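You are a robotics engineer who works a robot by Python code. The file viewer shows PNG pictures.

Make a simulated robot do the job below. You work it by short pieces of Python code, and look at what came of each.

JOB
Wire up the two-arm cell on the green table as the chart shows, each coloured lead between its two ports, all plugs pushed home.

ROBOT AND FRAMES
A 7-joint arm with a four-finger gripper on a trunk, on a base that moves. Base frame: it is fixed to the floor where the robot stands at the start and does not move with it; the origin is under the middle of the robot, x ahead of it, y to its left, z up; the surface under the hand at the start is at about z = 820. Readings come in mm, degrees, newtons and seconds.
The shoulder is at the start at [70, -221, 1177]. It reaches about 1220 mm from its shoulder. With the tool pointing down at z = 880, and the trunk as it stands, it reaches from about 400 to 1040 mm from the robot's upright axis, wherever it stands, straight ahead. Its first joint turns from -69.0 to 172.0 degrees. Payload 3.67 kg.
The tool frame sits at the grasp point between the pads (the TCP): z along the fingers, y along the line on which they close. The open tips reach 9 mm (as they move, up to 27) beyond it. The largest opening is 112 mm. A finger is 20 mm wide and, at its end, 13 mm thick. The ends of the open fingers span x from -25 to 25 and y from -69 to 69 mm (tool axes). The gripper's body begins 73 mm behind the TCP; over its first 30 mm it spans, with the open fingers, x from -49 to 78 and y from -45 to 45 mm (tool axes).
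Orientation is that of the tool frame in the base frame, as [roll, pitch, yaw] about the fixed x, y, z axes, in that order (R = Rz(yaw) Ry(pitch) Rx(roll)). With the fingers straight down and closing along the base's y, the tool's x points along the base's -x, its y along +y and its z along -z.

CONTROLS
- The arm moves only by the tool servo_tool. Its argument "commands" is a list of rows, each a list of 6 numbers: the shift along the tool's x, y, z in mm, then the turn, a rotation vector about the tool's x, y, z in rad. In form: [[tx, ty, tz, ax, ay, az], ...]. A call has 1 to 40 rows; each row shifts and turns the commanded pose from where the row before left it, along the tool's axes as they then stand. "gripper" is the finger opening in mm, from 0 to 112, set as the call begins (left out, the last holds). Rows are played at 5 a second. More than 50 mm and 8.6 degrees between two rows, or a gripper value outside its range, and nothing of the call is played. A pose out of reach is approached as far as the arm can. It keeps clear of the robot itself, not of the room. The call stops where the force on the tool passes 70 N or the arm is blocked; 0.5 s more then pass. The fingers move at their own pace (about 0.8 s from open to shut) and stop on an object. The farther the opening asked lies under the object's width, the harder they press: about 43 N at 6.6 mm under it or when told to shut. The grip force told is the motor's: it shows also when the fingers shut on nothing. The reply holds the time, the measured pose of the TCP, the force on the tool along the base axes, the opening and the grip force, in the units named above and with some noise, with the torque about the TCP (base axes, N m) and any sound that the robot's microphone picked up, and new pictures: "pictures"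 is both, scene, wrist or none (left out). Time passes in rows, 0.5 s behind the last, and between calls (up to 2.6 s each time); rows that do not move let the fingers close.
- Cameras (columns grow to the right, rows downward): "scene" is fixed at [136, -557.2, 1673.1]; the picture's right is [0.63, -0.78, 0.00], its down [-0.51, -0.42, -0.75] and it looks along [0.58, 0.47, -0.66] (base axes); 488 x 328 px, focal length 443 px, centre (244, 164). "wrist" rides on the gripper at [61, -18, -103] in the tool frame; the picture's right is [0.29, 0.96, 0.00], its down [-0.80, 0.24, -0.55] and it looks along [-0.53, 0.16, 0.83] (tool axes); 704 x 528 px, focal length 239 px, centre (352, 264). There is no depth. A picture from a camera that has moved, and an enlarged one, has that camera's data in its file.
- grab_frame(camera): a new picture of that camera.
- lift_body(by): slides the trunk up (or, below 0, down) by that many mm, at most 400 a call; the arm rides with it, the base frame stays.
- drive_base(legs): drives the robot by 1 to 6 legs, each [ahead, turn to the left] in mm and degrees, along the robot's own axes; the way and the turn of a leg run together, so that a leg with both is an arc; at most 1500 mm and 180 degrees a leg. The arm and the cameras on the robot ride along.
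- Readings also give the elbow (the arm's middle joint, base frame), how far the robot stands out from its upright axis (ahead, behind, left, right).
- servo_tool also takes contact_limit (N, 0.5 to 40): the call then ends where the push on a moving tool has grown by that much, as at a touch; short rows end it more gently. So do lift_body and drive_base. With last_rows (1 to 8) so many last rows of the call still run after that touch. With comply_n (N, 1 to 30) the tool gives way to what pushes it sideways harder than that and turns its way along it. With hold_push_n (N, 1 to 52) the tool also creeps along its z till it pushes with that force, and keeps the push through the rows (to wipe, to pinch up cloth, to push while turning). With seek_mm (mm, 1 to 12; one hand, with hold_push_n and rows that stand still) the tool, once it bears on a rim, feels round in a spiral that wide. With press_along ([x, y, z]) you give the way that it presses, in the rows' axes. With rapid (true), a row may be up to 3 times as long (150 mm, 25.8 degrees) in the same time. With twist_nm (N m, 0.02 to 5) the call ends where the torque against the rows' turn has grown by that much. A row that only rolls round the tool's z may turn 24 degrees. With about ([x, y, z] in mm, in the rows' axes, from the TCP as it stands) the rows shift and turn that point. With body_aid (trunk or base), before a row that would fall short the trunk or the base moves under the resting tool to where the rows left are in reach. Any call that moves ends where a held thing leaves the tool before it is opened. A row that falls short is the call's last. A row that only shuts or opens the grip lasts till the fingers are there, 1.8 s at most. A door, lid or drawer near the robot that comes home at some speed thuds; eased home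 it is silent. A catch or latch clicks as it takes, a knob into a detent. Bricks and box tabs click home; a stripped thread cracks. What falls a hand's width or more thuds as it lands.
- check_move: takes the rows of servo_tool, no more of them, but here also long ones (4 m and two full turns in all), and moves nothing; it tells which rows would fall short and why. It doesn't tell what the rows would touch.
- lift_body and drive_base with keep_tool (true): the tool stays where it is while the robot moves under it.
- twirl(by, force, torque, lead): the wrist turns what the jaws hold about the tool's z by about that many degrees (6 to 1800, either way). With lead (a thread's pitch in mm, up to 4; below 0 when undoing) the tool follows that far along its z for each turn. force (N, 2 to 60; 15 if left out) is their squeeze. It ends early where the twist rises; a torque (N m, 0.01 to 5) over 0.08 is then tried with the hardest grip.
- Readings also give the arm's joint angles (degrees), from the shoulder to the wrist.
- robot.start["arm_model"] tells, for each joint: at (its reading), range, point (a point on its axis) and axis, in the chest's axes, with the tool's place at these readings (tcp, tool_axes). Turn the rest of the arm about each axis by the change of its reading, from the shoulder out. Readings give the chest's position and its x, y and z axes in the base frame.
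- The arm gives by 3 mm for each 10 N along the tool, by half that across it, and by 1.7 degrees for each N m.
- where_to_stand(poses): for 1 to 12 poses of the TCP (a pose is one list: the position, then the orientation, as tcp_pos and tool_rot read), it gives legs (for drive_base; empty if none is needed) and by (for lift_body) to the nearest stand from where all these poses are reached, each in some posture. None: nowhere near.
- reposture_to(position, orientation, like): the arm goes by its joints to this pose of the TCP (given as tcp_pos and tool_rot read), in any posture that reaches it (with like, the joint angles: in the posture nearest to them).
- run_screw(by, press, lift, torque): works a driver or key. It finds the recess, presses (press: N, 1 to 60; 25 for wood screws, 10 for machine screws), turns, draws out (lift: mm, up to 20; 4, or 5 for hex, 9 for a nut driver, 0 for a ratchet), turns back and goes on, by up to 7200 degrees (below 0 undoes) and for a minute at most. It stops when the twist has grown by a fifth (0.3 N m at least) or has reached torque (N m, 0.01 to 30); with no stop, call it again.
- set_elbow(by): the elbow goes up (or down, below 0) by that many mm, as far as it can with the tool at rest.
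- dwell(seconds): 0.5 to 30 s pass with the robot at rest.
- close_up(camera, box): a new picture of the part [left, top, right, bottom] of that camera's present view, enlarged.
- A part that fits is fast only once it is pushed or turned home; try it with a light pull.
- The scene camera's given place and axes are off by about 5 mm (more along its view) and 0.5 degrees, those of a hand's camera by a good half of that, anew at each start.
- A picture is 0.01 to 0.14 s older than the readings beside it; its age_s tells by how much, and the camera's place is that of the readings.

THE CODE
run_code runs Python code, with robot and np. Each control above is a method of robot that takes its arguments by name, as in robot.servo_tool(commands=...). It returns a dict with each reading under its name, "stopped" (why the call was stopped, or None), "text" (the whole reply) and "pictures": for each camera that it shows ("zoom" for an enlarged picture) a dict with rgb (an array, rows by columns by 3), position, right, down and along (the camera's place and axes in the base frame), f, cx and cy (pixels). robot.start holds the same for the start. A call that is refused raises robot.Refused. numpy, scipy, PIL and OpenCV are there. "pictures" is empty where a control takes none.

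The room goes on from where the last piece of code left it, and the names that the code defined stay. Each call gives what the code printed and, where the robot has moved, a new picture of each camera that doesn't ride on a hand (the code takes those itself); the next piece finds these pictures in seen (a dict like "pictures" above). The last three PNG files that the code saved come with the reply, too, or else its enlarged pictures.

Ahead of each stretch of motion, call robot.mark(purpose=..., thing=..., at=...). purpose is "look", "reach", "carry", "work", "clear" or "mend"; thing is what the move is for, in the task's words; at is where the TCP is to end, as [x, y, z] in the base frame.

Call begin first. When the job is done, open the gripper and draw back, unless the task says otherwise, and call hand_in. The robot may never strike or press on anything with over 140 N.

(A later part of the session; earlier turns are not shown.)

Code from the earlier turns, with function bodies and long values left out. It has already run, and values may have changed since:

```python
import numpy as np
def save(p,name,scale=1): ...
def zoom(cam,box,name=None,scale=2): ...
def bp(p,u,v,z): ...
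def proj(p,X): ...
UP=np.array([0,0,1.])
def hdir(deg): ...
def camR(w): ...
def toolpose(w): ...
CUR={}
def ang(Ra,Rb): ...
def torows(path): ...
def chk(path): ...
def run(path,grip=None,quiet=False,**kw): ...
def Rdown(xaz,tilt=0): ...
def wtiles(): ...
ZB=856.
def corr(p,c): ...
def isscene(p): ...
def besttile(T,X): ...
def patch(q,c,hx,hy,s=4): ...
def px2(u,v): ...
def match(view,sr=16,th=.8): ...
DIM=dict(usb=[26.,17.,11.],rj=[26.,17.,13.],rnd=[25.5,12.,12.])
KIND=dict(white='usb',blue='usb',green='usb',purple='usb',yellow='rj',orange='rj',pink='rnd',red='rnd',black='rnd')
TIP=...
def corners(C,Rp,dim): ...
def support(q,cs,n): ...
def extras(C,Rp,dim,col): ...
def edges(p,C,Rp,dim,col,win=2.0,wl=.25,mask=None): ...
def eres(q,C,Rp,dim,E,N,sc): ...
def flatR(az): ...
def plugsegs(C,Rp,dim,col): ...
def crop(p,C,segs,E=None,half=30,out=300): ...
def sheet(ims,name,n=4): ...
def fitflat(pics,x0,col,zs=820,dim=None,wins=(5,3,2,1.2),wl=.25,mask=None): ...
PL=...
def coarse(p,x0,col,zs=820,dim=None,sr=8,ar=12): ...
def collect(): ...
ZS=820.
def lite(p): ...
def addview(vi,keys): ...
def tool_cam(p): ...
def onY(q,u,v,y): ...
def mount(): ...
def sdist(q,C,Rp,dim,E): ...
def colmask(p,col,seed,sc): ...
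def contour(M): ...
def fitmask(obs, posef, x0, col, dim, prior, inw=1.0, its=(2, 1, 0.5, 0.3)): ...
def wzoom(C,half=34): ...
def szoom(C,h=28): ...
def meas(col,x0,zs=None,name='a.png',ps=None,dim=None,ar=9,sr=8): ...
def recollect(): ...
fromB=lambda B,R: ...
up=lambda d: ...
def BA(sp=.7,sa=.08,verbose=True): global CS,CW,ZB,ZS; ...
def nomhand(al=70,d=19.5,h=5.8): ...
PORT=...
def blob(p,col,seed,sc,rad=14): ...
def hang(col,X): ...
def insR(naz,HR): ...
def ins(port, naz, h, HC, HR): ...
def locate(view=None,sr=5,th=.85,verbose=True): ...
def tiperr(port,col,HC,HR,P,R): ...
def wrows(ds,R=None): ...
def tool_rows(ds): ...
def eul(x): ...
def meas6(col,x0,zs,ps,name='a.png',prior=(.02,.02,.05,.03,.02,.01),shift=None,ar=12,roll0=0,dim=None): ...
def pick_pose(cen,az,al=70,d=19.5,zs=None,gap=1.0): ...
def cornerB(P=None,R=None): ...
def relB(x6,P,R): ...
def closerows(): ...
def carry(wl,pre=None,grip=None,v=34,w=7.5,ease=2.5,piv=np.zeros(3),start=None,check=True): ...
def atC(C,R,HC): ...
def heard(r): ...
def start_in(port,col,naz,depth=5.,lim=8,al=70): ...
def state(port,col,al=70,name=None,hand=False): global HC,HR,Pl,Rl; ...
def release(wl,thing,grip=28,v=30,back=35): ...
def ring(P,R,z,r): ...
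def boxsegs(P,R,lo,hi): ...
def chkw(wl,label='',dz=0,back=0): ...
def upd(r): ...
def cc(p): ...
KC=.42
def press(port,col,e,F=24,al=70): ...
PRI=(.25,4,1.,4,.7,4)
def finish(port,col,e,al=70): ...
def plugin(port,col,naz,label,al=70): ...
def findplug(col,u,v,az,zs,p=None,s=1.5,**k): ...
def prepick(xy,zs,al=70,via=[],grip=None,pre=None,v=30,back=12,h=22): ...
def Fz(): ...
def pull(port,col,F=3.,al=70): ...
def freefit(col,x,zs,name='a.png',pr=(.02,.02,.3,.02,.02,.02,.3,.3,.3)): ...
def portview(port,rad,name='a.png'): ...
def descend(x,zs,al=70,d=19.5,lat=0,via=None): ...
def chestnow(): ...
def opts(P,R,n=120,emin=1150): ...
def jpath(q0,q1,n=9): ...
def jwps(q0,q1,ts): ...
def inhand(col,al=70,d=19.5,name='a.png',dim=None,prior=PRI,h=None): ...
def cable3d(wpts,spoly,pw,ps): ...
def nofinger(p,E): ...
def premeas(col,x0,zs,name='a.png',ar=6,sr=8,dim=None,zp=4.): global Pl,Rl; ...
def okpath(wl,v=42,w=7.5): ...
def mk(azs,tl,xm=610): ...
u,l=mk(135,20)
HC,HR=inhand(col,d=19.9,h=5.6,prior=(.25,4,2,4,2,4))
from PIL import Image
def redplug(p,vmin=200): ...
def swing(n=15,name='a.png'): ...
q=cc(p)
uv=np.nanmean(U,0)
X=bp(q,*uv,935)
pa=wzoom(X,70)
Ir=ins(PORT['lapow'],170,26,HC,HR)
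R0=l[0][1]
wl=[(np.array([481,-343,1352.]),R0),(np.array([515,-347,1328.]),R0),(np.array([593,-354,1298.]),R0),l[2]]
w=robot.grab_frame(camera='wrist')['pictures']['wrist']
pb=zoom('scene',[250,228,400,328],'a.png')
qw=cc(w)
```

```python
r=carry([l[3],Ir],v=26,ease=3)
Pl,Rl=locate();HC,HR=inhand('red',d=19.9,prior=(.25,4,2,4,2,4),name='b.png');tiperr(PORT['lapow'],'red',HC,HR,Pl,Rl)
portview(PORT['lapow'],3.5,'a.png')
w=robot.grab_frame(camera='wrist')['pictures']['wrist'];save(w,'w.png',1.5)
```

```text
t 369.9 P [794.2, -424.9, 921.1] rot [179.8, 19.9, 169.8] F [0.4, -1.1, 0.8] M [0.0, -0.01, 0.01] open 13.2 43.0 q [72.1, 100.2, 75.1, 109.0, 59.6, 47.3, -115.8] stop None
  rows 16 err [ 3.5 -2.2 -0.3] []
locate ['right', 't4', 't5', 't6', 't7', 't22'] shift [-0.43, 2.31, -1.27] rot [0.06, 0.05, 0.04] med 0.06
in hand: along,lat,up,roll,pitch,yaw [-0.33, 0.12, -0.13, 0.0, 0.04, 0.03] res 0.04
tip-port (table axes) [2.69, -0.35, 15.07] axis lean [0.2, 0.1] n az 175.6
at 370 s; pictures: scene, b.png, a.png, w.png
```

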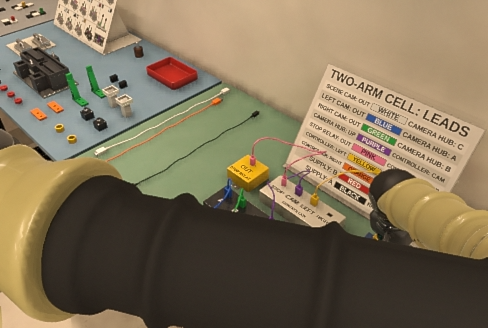

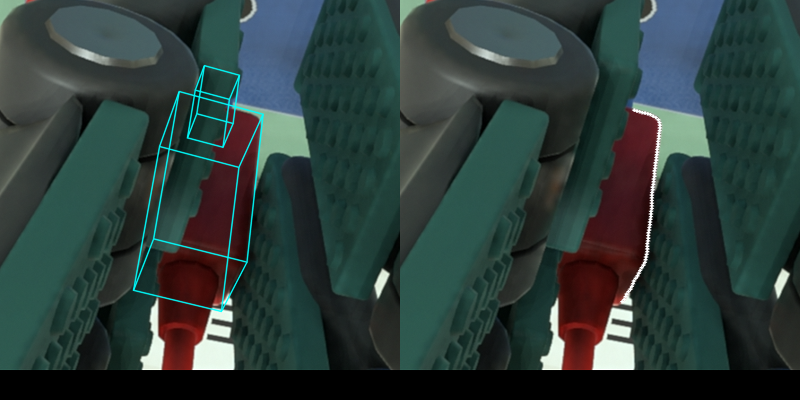

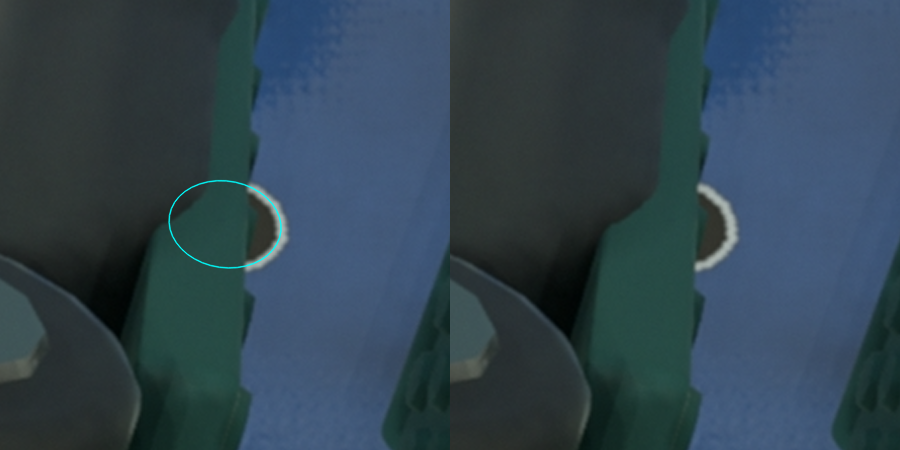

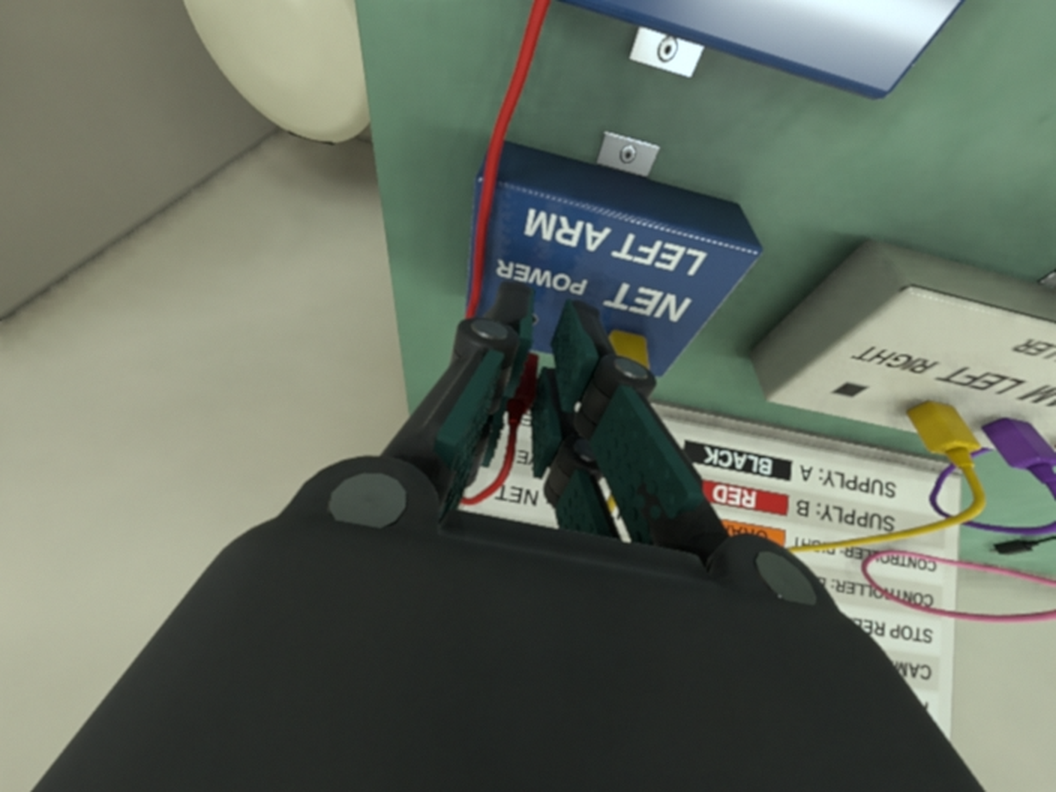

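```python
ok=plugin(PORT['lapow'],'red',170,'red plug into LEFT ARM POWER');print(ok)
save(CUR['w'],'w.png',1.2)
```

```text
start F [2.9, -2.2, 5.8] None []
tip-port (table axes) [0.57, 0.01, -4.42] axis lean [0.6, -0.2] n az 175.9
press F [0.7, -4.7, 26.2] M [-0.28, -0.6, -0.1] None ['heard: snap']
tip-port (table axes) [0.44, -0.12, -9.83] axis lean [1.3, -0.3] n az 175.7
pull F [0.28, -0.39, 5.76] []
pull F [-0.89, 3.22, -2.2] []
tip-port (table axes) [0.25, -0.19, -9.67] axis lean [-0.4, 0.3] n az 176.1
home
True
at 377 s; pictures: scene, w.png
```

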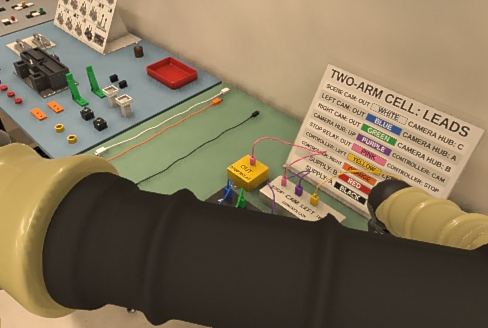

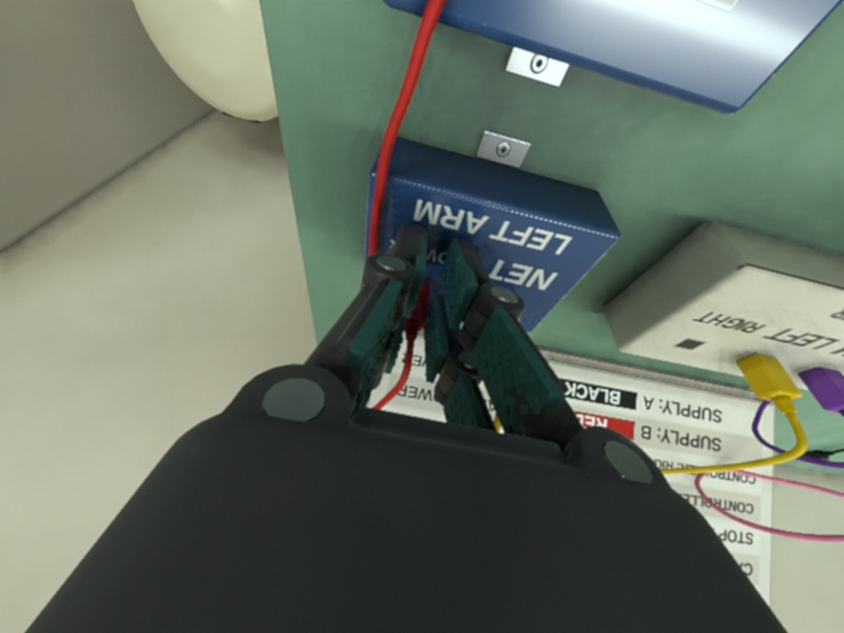

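```python
P,R=CUR['P'],CUR['R']
xy=(544,-401.5,176)
Pp,Rp=pick_pose(xy,176,70,zs=ZB)
wl=[(P-45*R[:,2],R),(np.array([735,-405,1010.]),Rdown(172,2)),(np.array([640,-400,1010.]),Rdown(175,42))]
rest=[(Pp-22*hdir(176)+47*UP,Rdown(176,68)),(Pp,Rp)]
print(Pp,okpath(wl+rest))
for naz in(174,150,130,110,90): 
    I=ins(PORT['supB'],naz,26,HC,HR);print(naz,okpath(wl+rest+[(Pp+[5,0,50],Rdown(176,50)),I,ins(PORT['supB'],naz,-3,HC,HR)]))
```

```text
[ 566.9 -404.3  892.2] ok
174 ok
150 ok
130 ok
110 ok
90 ok
at 377 s; pictures: scene
```

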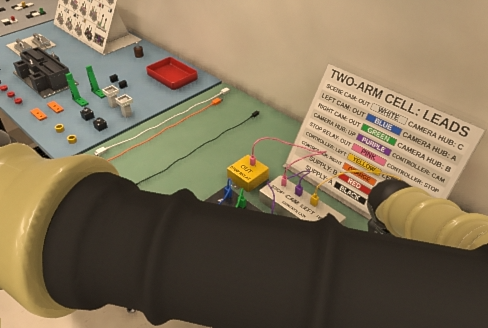

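```python
robot.mark(purpose='reach',thing='second red plug',at=Pp.round().tolist())
r=carry(wl,pre=wrows([[0,0,-.8],[0,0,0]]),grip=22,v=28,ease=2.5)
save(CUR['w'],'w.png',1.5)
```

```text
t 381.3 P [639.6, -398.0, 1013.0] rot [-179.5, -41.4, 174.3] F [-0.1, -0.4, 0.1] M [0.01, 0.01, 0.0] open 21.9 0.0 q [75.8, 97.4, 80.0, 103.6, 111.5, 98.5, -141.1] stop None
  rows 15 err [-0.4  3.8  2.8] []
at 381 s; pictures: scene, w.png
```

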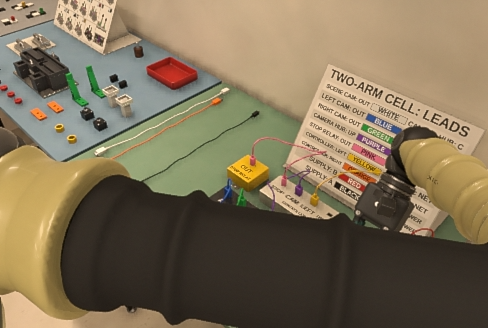

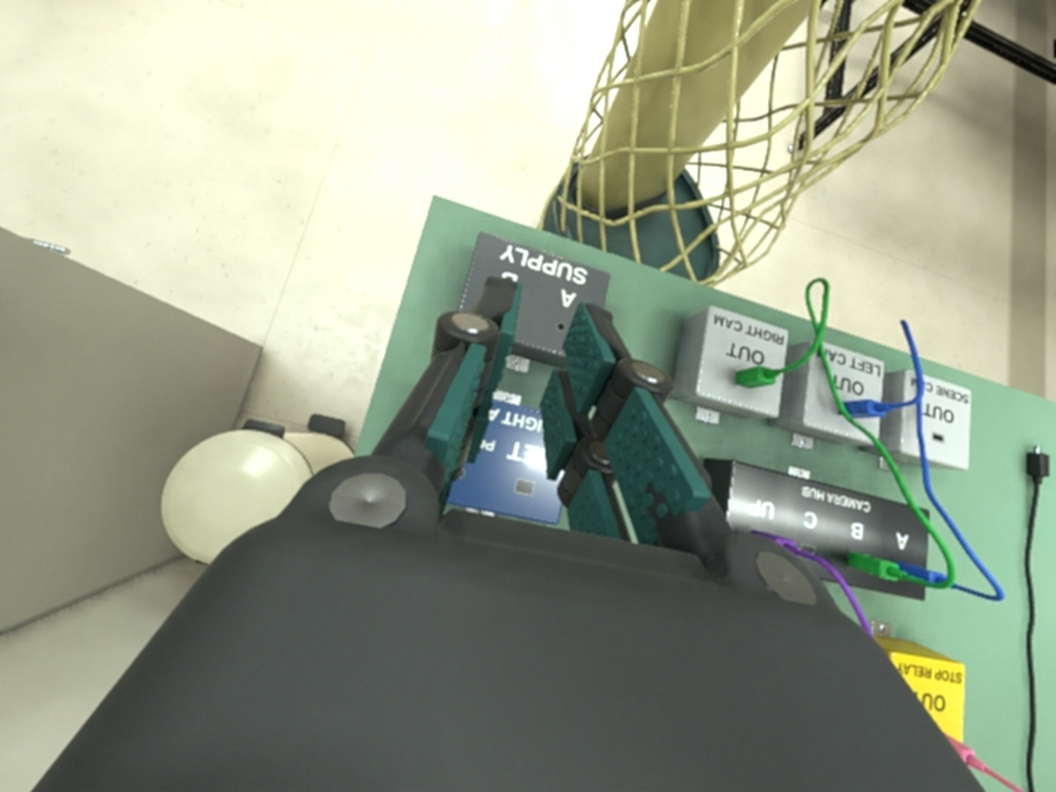

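```python
qw=cc(CUR['w']);print(proj(qw,np.array([544,-401.5,865])),proj(qw,np.array([531,-401.5,865])),proj(qw,np.array([600,-410,865])))
zoom('wrist',[270,140,410,340],'a.png');zoom('scene',[370,190,488,270],'b.png')
```

```text
[335.  194.1] [336.6 183.8] [320.9 239.2]
at 381 s; pictures: a.png, b.png
```

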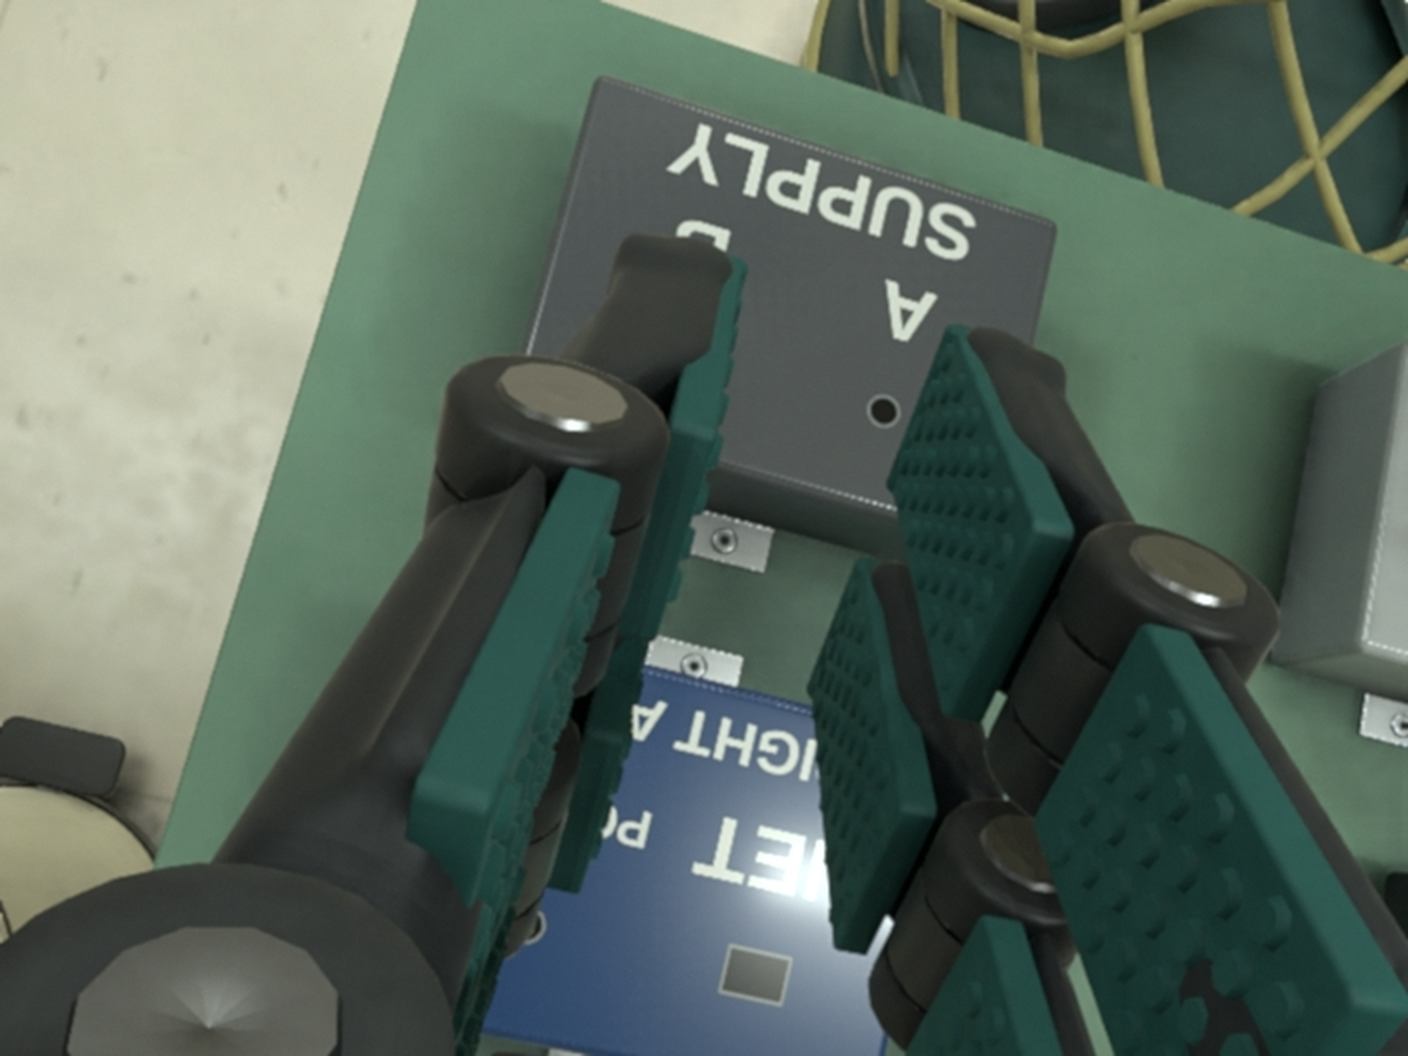

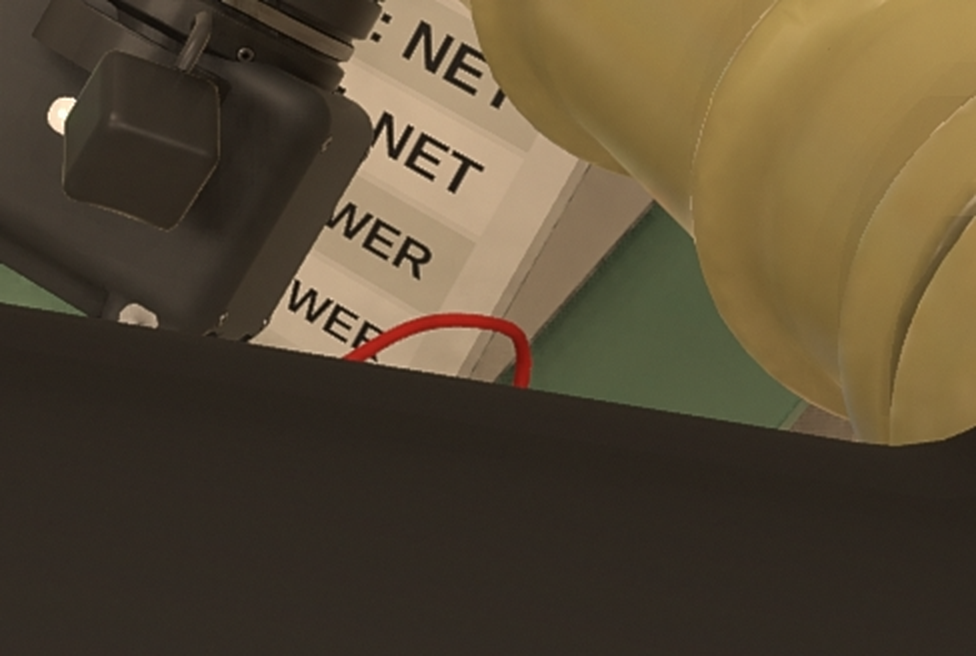

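```python
Pw,Rw=toolpose(CUR['w'])
def wproj(X,P,R): return proj(qw,Pw+Rw@(R.T@(np.array(X)-P)))
for dy in(0,-6,-12):
  for (b,h) in((22,47),(12,22)):
    Pq=Pp-b*hdir(176)+h*UP+[0,dy,0];print(dy,b,h,[wproj([x,-401.5,871],Pq,Rdown(176,68)).round().tolist() for x in(531,557)])
r=carry([(Pp-20*hdir(176)+42*UP+[0,-5,0],Rdown(176,68))],v=24,ease=2.5)
save(CUR['w'],'w.png',1.5);zoom('wrist',[290,170,410,320],'a.png')
```

```text
0 22 47 [[340.0, 248.0], [337.0, 273.0]]
0 12 22 [[345.0, 239.0], [343.0, 267.0]]
-6 22 47 [[346.0, 249.0], [344.0, 274.0]]
-6 12 22 [[352.0, 241.0], [351.0, 269.0]]
-12 22 47 [[353.0, 251.0], [351.0, 275.0]]
-12 12 22 [[360.0, 242.0], [359.0, 270.0]]
t 383.5 P [587.2, -412.7, 934.7] rot [179.4, -68.0, 176.5] F [-0.1, -0.8, -0.2] M [-0.01, 0.0, 0.0] open 21.9 0.0 q [68.6, 87.5, 69.1, 91.1, 124.5, 106.3, -150.8] stop None
  rows 7 err [ 0.1 -0.8  0. ] []
at 384 s; pictures: scene, w.png, a.png
```

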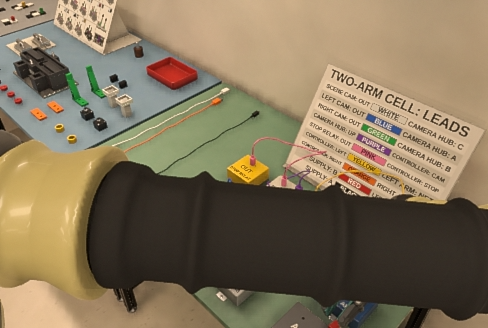

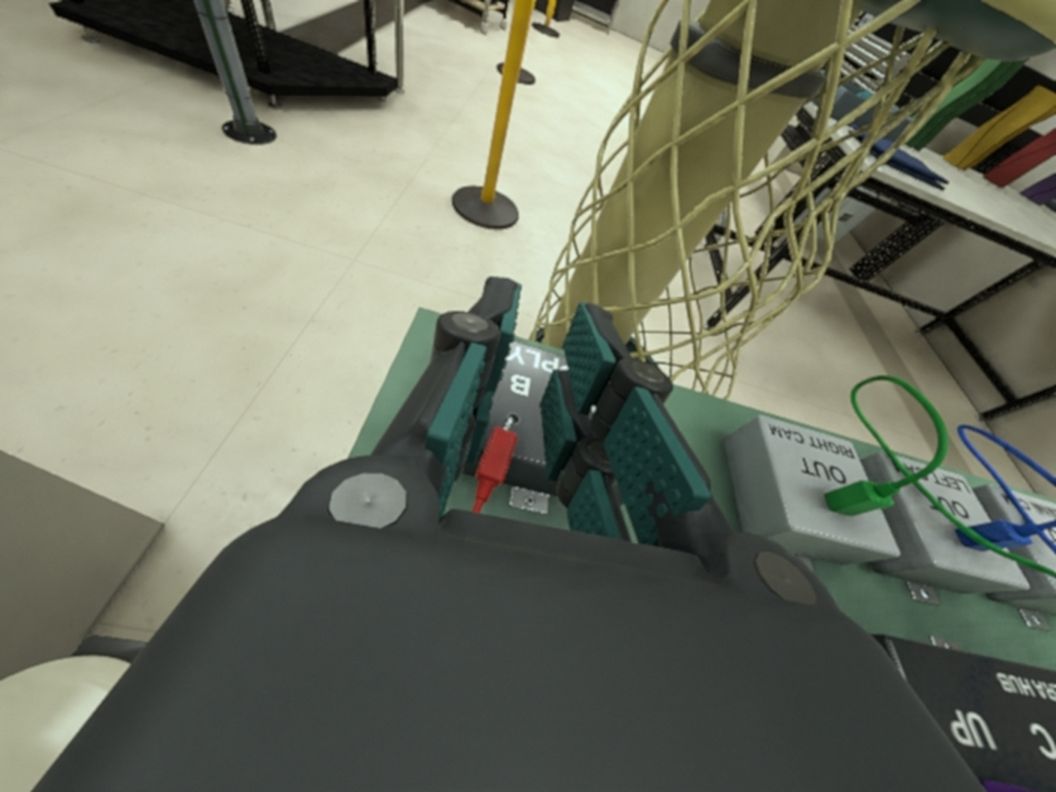

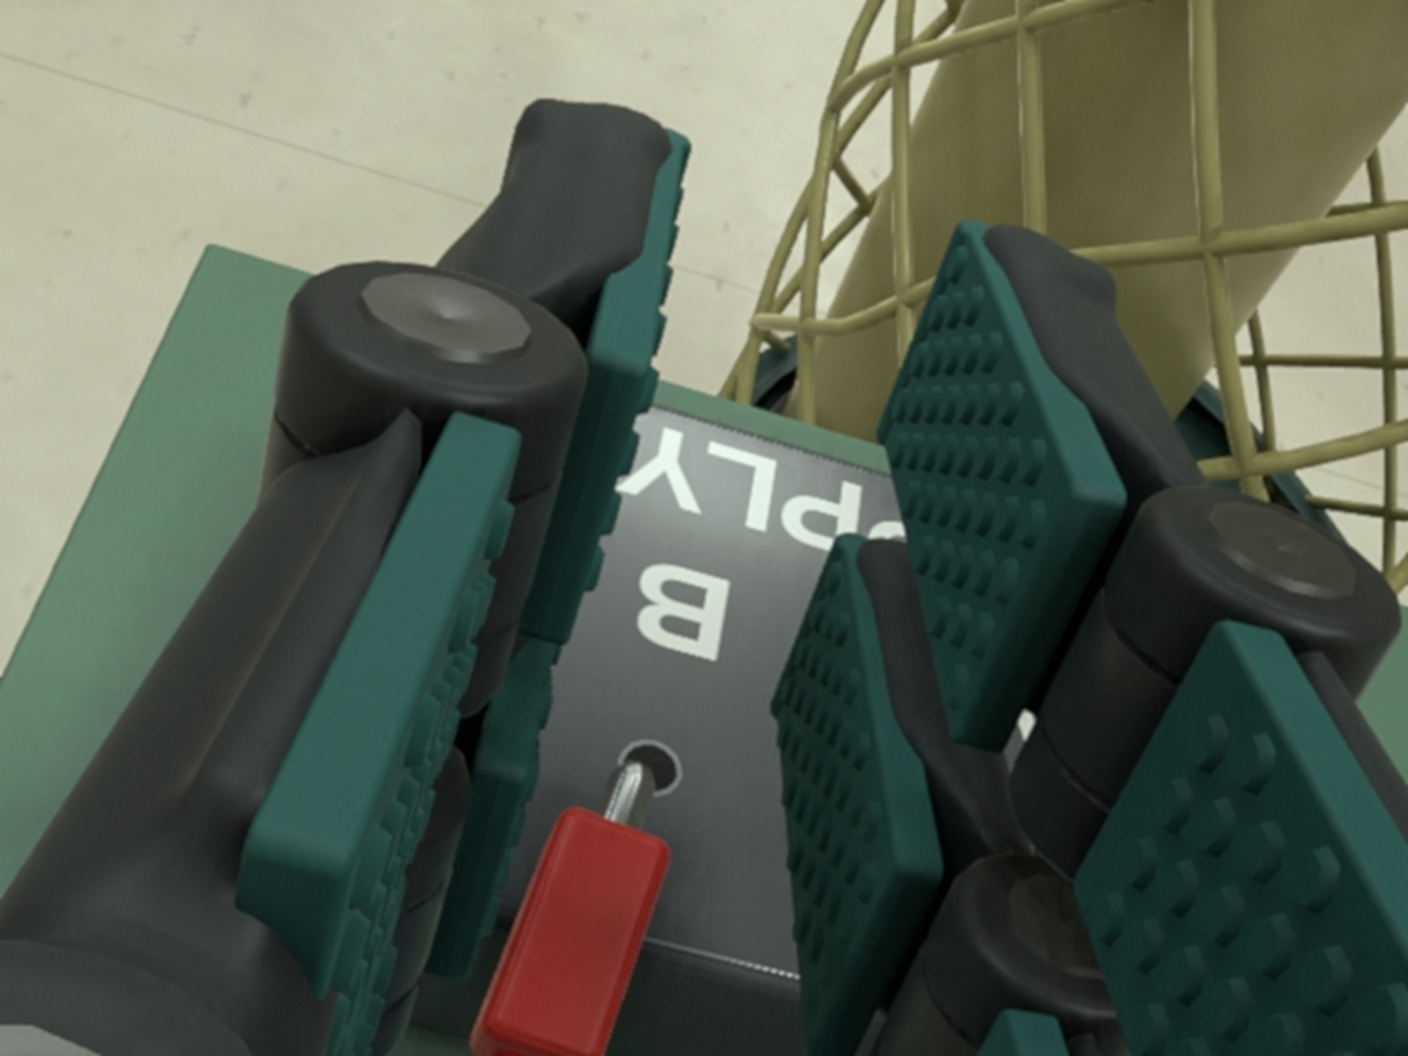

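```python
qw=cc(CUR['w']);print(bp(qw,290+590/1408*120,170+930/1056*150,ZB+12) if False else '')
p=zoom('wrist',[300,260,370,345],'b.png');print(bp(qw,331,303,ZB+12))
x0=bp(qw,331,303,ZB+12)
x=premeas('red',(x0[0],x0[1],168),ZB,sr=8,ar=10)
```

```text
[ 585.2 -410.4  870.8]
locate ['t16'] shift [0.77, 0.34, -0.05] rot [-0.03, 0.02, 0.02] med 0.01
red [ 584.4 -408.8  167.7    0.1] res 0.16 corner B: d 1.6 lat 2.4 h 42.2
at 384 s; pictures: b.png, a.png
```

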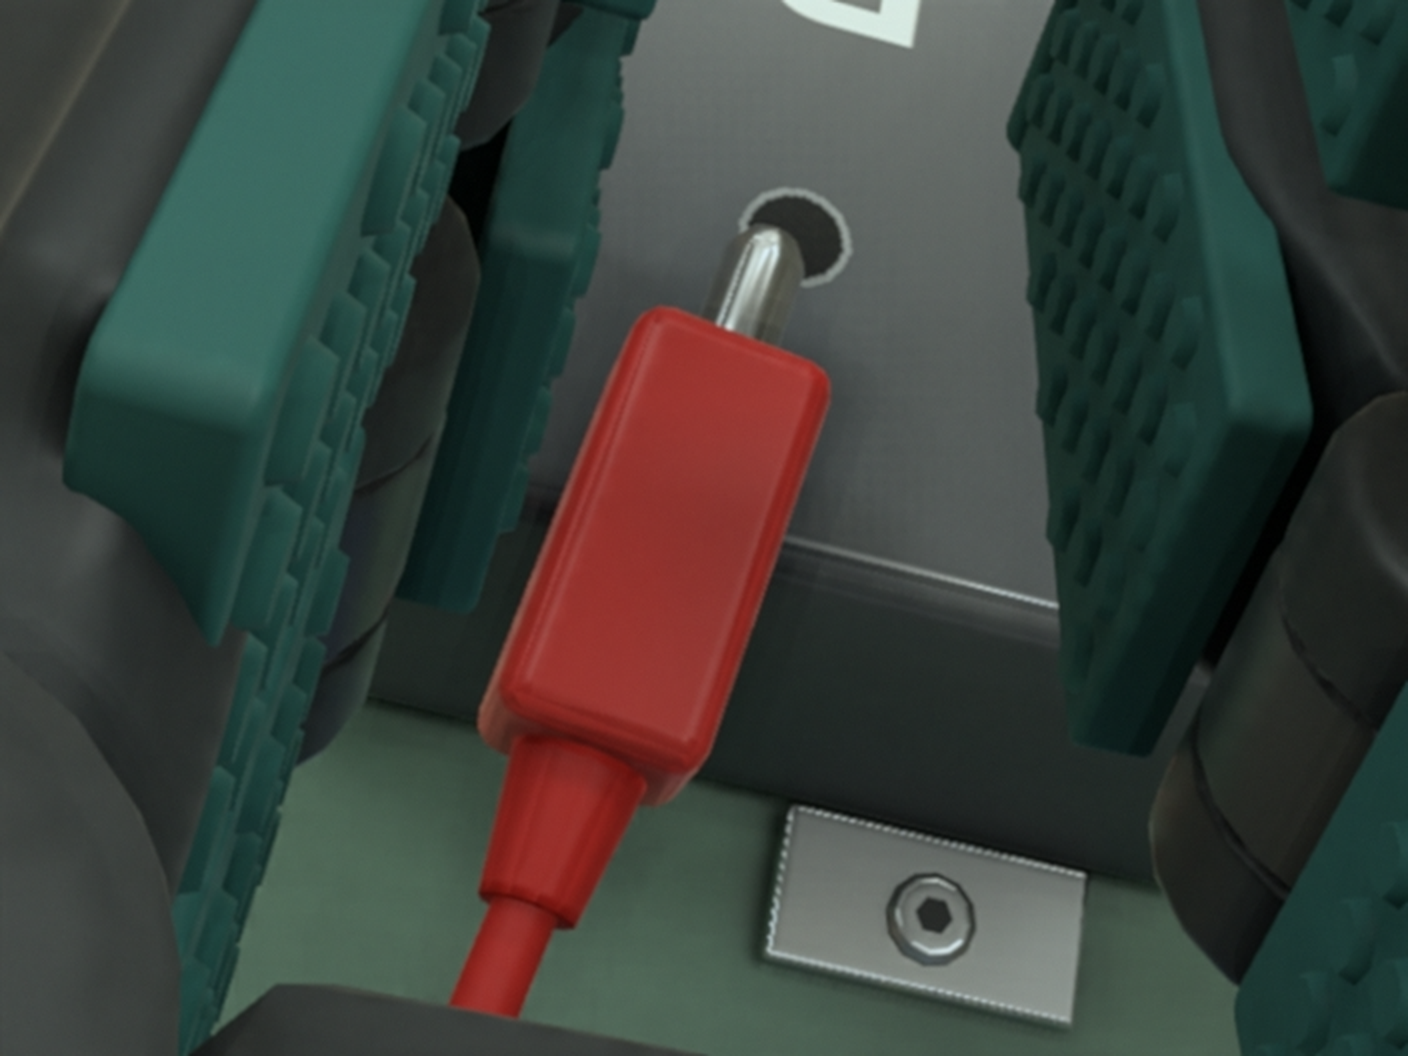

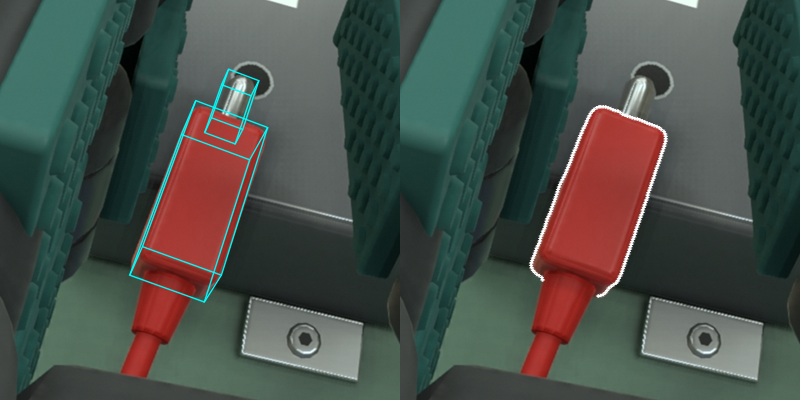

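```python
Pp,Rp=pick_pose(x,x[2],70,19.8,zs=ZB,gap=.3)
robot.mark(purpose='reach',thing='second red plug',at=Pp.round().tolist())
r=carry([(Pp+22*UP-3*hdir(x[2]),Rp),(Pp+6*UP,Rp)],v=7,w=2.5,ease=1.5,start=(Pl,Rl))
x=premeas('red',x[:3],ZB,sr=6,ar=6)
```

```text
t 385.6 P [605.9, -417.0, 897.0] rot [-179.5, -70.4, 167.4] F [-0.2, 0.5, -0.3] M [-0.01, -0.01, -0.03] open 21.9 0.0 q [61.5, 83.9, 71.9, 82.9, 131.4, 104.2, -152.0] stop None
  rows 9 err [-1.5 -0.3 -0.2] []
locate ['t13', 't16'] shift [1.05, 0.22, -1.0] rot [-0.09, -0.01, 0.01] med 0.02
red [ 583.6 -408.1  166.     0.1] res 0.12 corner B: d 20.4 lat 0.2 h 5.4
at 386 s; pictures: scene, a.png
```

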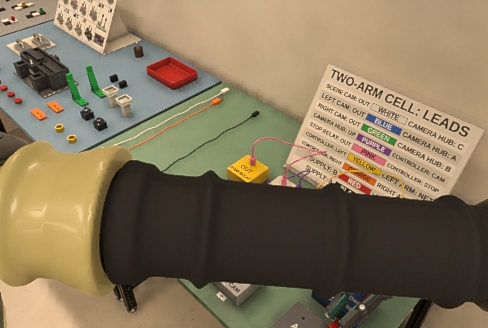

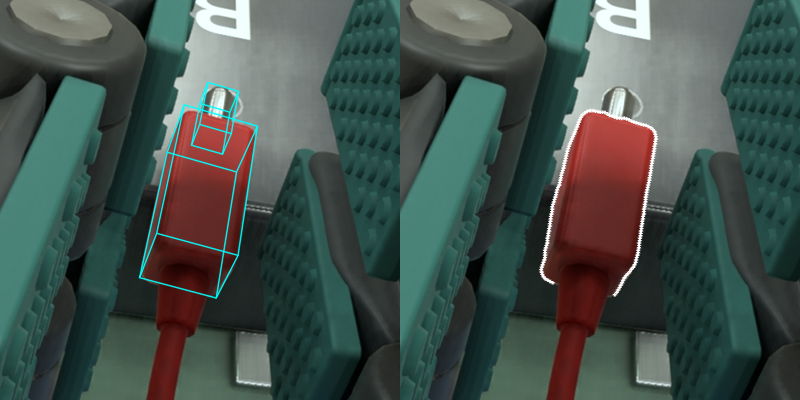

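```python
Pp,Rp=pick_pose(x,x[2],70,19.8,zs=ZB+x[3],gap=.5)
r=carry([(Pp,Rp)],v=3,w=1,ease=.6,start=(Pl,Rl),check=False)
x=premeas('red',x[:3],ZB,sr=4,ar=4,name='b.png')
HC,HR=nomhand(70,19.8,5.7);HC=HC+[0,1.,0]
I=ins(PORT['supB'],170,26,HC,HR)
robot.mark(purpose='carry',thing='red plug to SUPPLY B',at=I[0].round().tolist())
P,R=CUR['P'],CUR['R'];C0=P+R@HC;C1=I[0]+I[1]@HC
def atC(C,R): return (np.array(C)-R@HC,R)
wl=[atC(C0+[-3,0,14],Rdown(167,60)),atC((C0+C1)/2+[0,0,16],Rdown(168,25)),I]
r=carry(wl,pre=wrows([[0,0,0],[0,0,0],[0,0,0]]),grip=2,v=20,w=7,piv=HC)
Pl,Rl=locate();HC,HR=inhand('red',d=19.8,prior=(.25,4,2,4,2,4),name='b.png');tiperr(PORT['supB'],'red',HC,HR,Pl,Rl)
portview(PORT['supB'],3.5,'a.png');save(CUR['w'],'w.png',1.3)
```

```text
t 387.1 P [605.7, -416.2, 892.4] rot [179.4, -69.8, 166.6] F [-0.4, 0.0, -0.1] M [-0.01, 0.01, -0.02] open 21.9 0.1 q [61.2, 84.2, 71.6, 82.7, 132.5, 102.7, -152.1] stop None
  rows 3 err [-1.4 -0.4  1.1] []
locate ['t13', 't16'] shift [1.51, 0.46, -1.38] rot [-0.03, 0.0, 0.12] med 0.02
red [ 583.8 -408.   166.5    0.1] res 0.1 corner B: d 19.6 lat 0.3 h 0.6
t 392.5 P [531.0, -399.1, 922.7] rot [-179.6, 19.6, 169.8] F [0.1, 0.7, 0.1] M [0.03, 0.01, -0.03] open 13.3 42.9 q [71.0, 117.6, 60.2, 135.8, 33.7, 47.5, -97.0] stop None
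  rows 19 err [-1.3 -0.7  0.7] []
locate ['t16', 't19'] shift [0.99, 0.1, 0.35] rot [-0.03, -0.02, 0.03] med 0.03
in hand: along,lat,up,roll,pitch,yaw [0.73, -0.01, 0.08, 0.01, -0.05, 0.03] res 0.08
tip-port (table axes) [-1.12, -0.63, 15.97] axis lean [-0.3, -0.5] n az 175.4
at 393 s; pictures: scene, b.png, a.png, w.png
```

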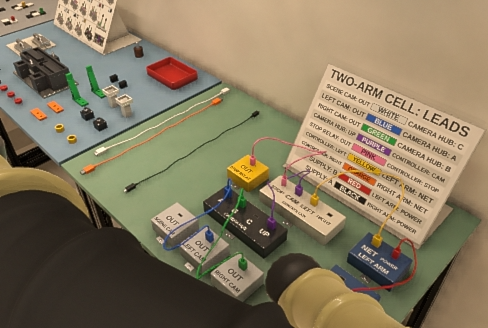

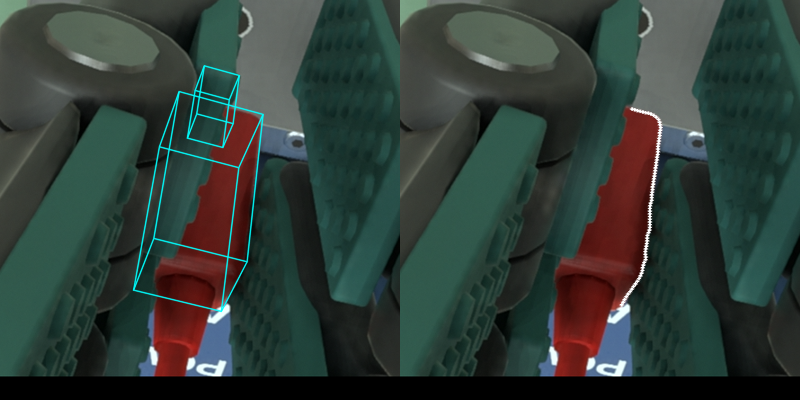

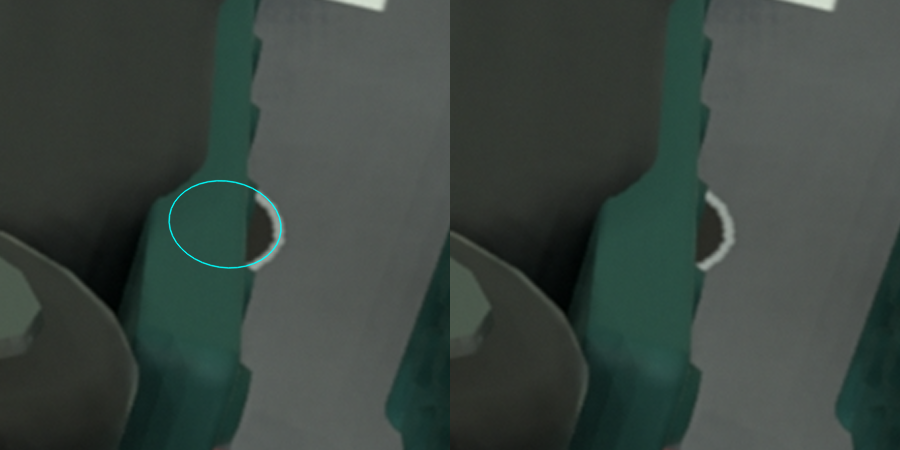

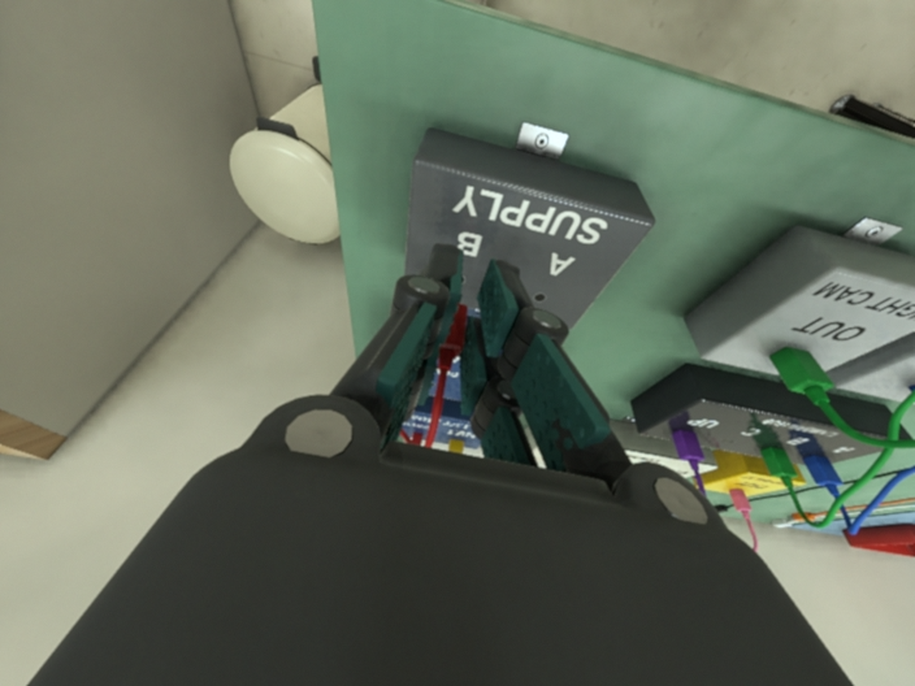

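```python
ok=plugin(PORT['supB'],'red',170,'red plug into SUPPLY B');print(ok)
save(CUR['w'],'w.png',1.2)
```

```text
start F [4.4, -0.5, 1.5] stopped in row 12: the force on the tool changed by as much as was asked; the commanded pose now lies on the row's line, as far along as the tool got []
tip-port (table axes) [2.28, 0.04, -3.15] axis lean [0.8, 0.4] n az 176.0
press F [-0.5, -2.0, 26.6] M [-0.15, -0.81, -0.07] None ['heard: snap']
tip-port (table axes) [2.16, -0.25, -10.22] axis lean [1.9, 0.1] n az 176.0
pull F [-0.28, 0.98, -1.0] []
pull F [-0.48, 1.82, -1.38] []
pull F [-0.36, 2.88, -4.94] []
tip-port (table axes) [2.23, -0.03, -10.22] axis lean [-0.0, 0.5] n az 176.2
home
True
at 400 s; pictures: scene, w.png
```

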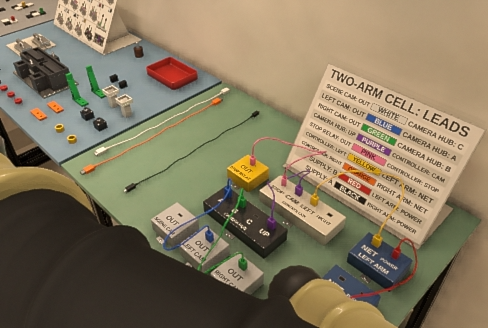

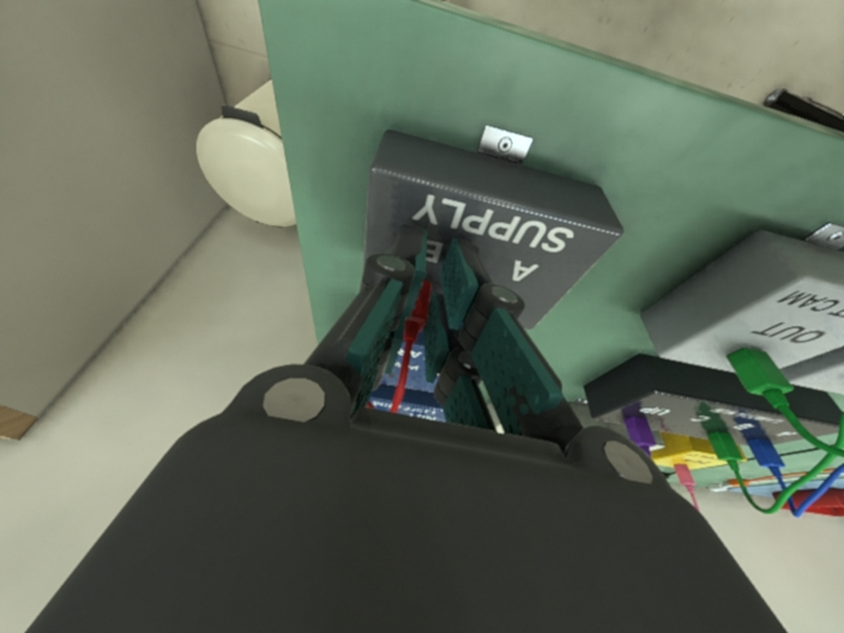

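```python
print([(j['range']) for j in robot.start['arm_model']['joints']] if 'joints' in robot.start['arm_model'] else robot.start['arm_model'])
print(PL['orangeN'],PL['orangeF'],TIP['orange'],DIM[KIND['orange']],PRI,KC)
C=np.r_[PL['orangeN'][:2],ZS+6]
xo=meas('orange',PL['orangeN'][:3],zs=ZS,ps=[szoom(C,18)])
```

```text
{'at': [161.81, -5.95, 43.95, 112.04, -10.78, -51.21, 50.41], 'range': [[-66.0, 170.0], [-23.0, 147.0], [-147.0, 147.0], [2.0, 144.0], [-164.0, 164.0], [-115.0, 115.0], [-172.0, 172.0]], 'point': [[69.9, -136.1, 0.1], [69.9, -221.4, 0.1], [118.3, -205.2, 147.5], [255.4, -142.1, 480.8], [351.3, -36.8, 412.6], [513.5, 159.3, 208.2], [513.5, 159.3, 153.2]], 'axis': [[0.0, -1.0, 0.0001], [0.9501, 0.0, -0.3121], [0.3104, 0.1038, 0.9449], [-0.6827, 0.716, 0.1456], [0.4967, 0.6009, -0.6262], [0.7709, -0.637, 0.0002], [0.0003, 0.0001, -1.0]], 'slides': [False, False, False, False, False, False, False], 'tcp': [513.5, 159.3, -13.3], 'tool_axes': [[-1.0, -0.0004, -0.0003], [-0.0004, 1.0, 0.0001], [0.0003, 0.0001, -1.0]]}
(np.float64(579.9134180705242), np.float64(391.98819105815556), np.float64(173.96789962138087)) (np.float64(1070.2176882374192), np.float64(342.19069926577174), np.float64(-5.361463920476446)) (14, 11.7, 8) [np.float64(26.85356634579278), np.float64(17.773842010289005), np.float64(12.45741997115529)] (0.25, 4, 1.0, 4, 0.7, 4) 0.42
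orange [579.8 391.7 173.9] res 0.15 cornerB rel: d 83.0 lat 790.3 h 59.4
at 400 s; pictures: a.png
```

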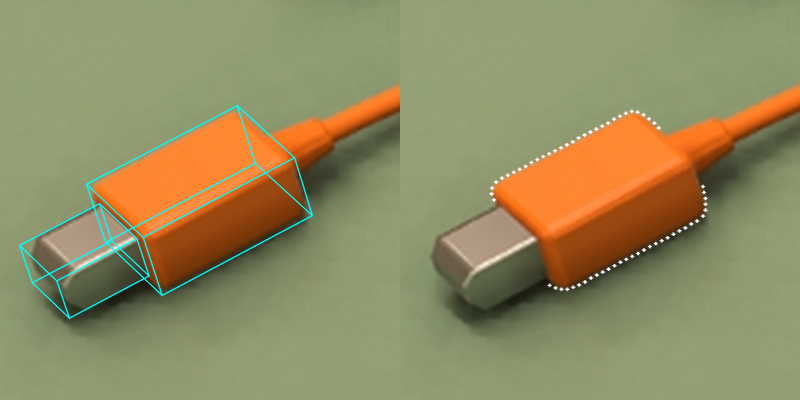

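```python
P,R=CUR['P'],CUR['R']
Pp,Rp=pick_pose(xo,xo[2],70,19.8)
go=[(P-60*R[:,2],R),(np.array([600,-200,1090.]),Rdown(172,10)),(np.array([630,200,1060.]),Rdown(174,50)),(Pp,Rp)]
def short(wl):
    try: t=robot.check_move(commands=torows([(CUR['P'],CUR['R'])]+wl))['text']
    except robot.Refused as e: return 'refused '+str(e)[:80]
    return 'ok' if 'every row' in t else t.split('; another')[0].replace('(1 is at the shoulder)','')[:150]
def mk2(azs,tl,X=(510,-255)):
    R=Rdown(azs,tl);dl=hdir(azs)*(62+.25*tl)
    A=lambda x,y,z,R=R:(np.array([x,y,z])+dl,R)
    return [(np.array([720,370,1130.]),Rdown(175,38)),(np.array([760,330,1370.]),Rdown((175+azs)/2,(24+tl)/2)),A(690,0,1455),A(600,-215,1445),A(X[0],X[1],1360),A(X[0],X[1],1305),A(640,-268,1255),(np.array([700,-280,1080.]),Rdown(172,-10))]
for azs in(135,145,155,165,174):
    for tl in(10,20,30,40):
        print(azs,tl,short(go+mk2(azs,tl)))
```

```text
135 10 would fall short: row 10 (row 10: joint 4 at its end ; short by 55.0 mm and 0.0 degrees
135 20 ok
135 30 ok
135 40 ok
145 10 would fall short: row 10 (row 10: joint 4, 6 at its end ; short by 56.0 mm and 0.0 degrees
145 20 ok
145 30 ok
145 40 ok
155 10 would fall short: row 8, 9, 10 (row 8: joint 6 at its end ; short by 18.0 mm and 0.0 degrees
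155 20 ok
155 30 ok
155 40 ok
165 10 would fall short: row 8, 9, 10, 11, 12 (row 8: joint 1, 6 at its end ; short by 27.0 mm and 0.0 degrees
165 20 would fall short: row 8, 9, 10, 11 (row 8: joint 1, 6 at its end ; short by 24.0 mm and 0.0 degrees
165 30 would fall short: row 8, 9 (row 8: joint 6 at its end ; short by 29.0 mm and 0.0 degrees
165 40 ok
174 10 would fall short: row 8, 9, 10, 11, 12 (row 8: joint 1, 6 at its end ; short by 41.0 mm and 0.0 degrees
174 20 would fall short: row 8, 9, 10, 11, 12 (row 8: joint 1, 6 at its end ; short by 41.0 mm and 0.0 degrees
174 30 would fall short: row 8, 9, 10, 11, 12 (row 8: joint 1, 6 at its end ; short by 42.0 mm and 0.0 degrees
174 40 would fall short: row 8, 9, 10, 11, 12 (row 8: joint 1, 6 at its end ; short by 43.0 mm and 0.0 degrees
at 400 s; pictures: scene
```

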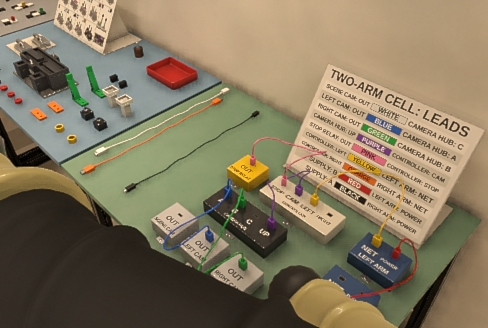

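```python
robot.mark(purpose='reach',thing='orange plug',at=Pp.round().tolist())
via=[(P-50*R[:,2],R),(np.array([530,-310,1050.]),Rdown(171,-5)),(np.array([590,-20,1075.]),Rdown(173,25)),(np.array([622,280,1010.]),Rdown(174,55))]
r=prepick(xo,ZS,via=via,grip=27,pre=wrows([[0,0,-.8],[0,0,0]]),v=38)
x=premeas('orange',xo,ZS);save(CUR['w'],'w.png',1.2)
```

```text
t 407.9 P [615.9, 385.5, 872.8] rot [-179.7, -70.0, 173.7] F [0.5, 0.6, 0.6] M [0.02, 0.0, 0.0] open 26.7 0.0 q [59.0, 15.1, 97.6, 48.2, 132.0, 99.8, -115.8] stop None
  rows 32 err [ 0.8 -0.8 -2.2] []
locate [] shift [0.0, 0.0, 0.0] rot [0.0, 0.0, 0.0] med None
orange [578.5 391.  174.3  -0.3] res 0.06 corner B: d 33.7 lat 0.0 h 21.1
at 408 s; pictures: scene, a.png, w.png
```

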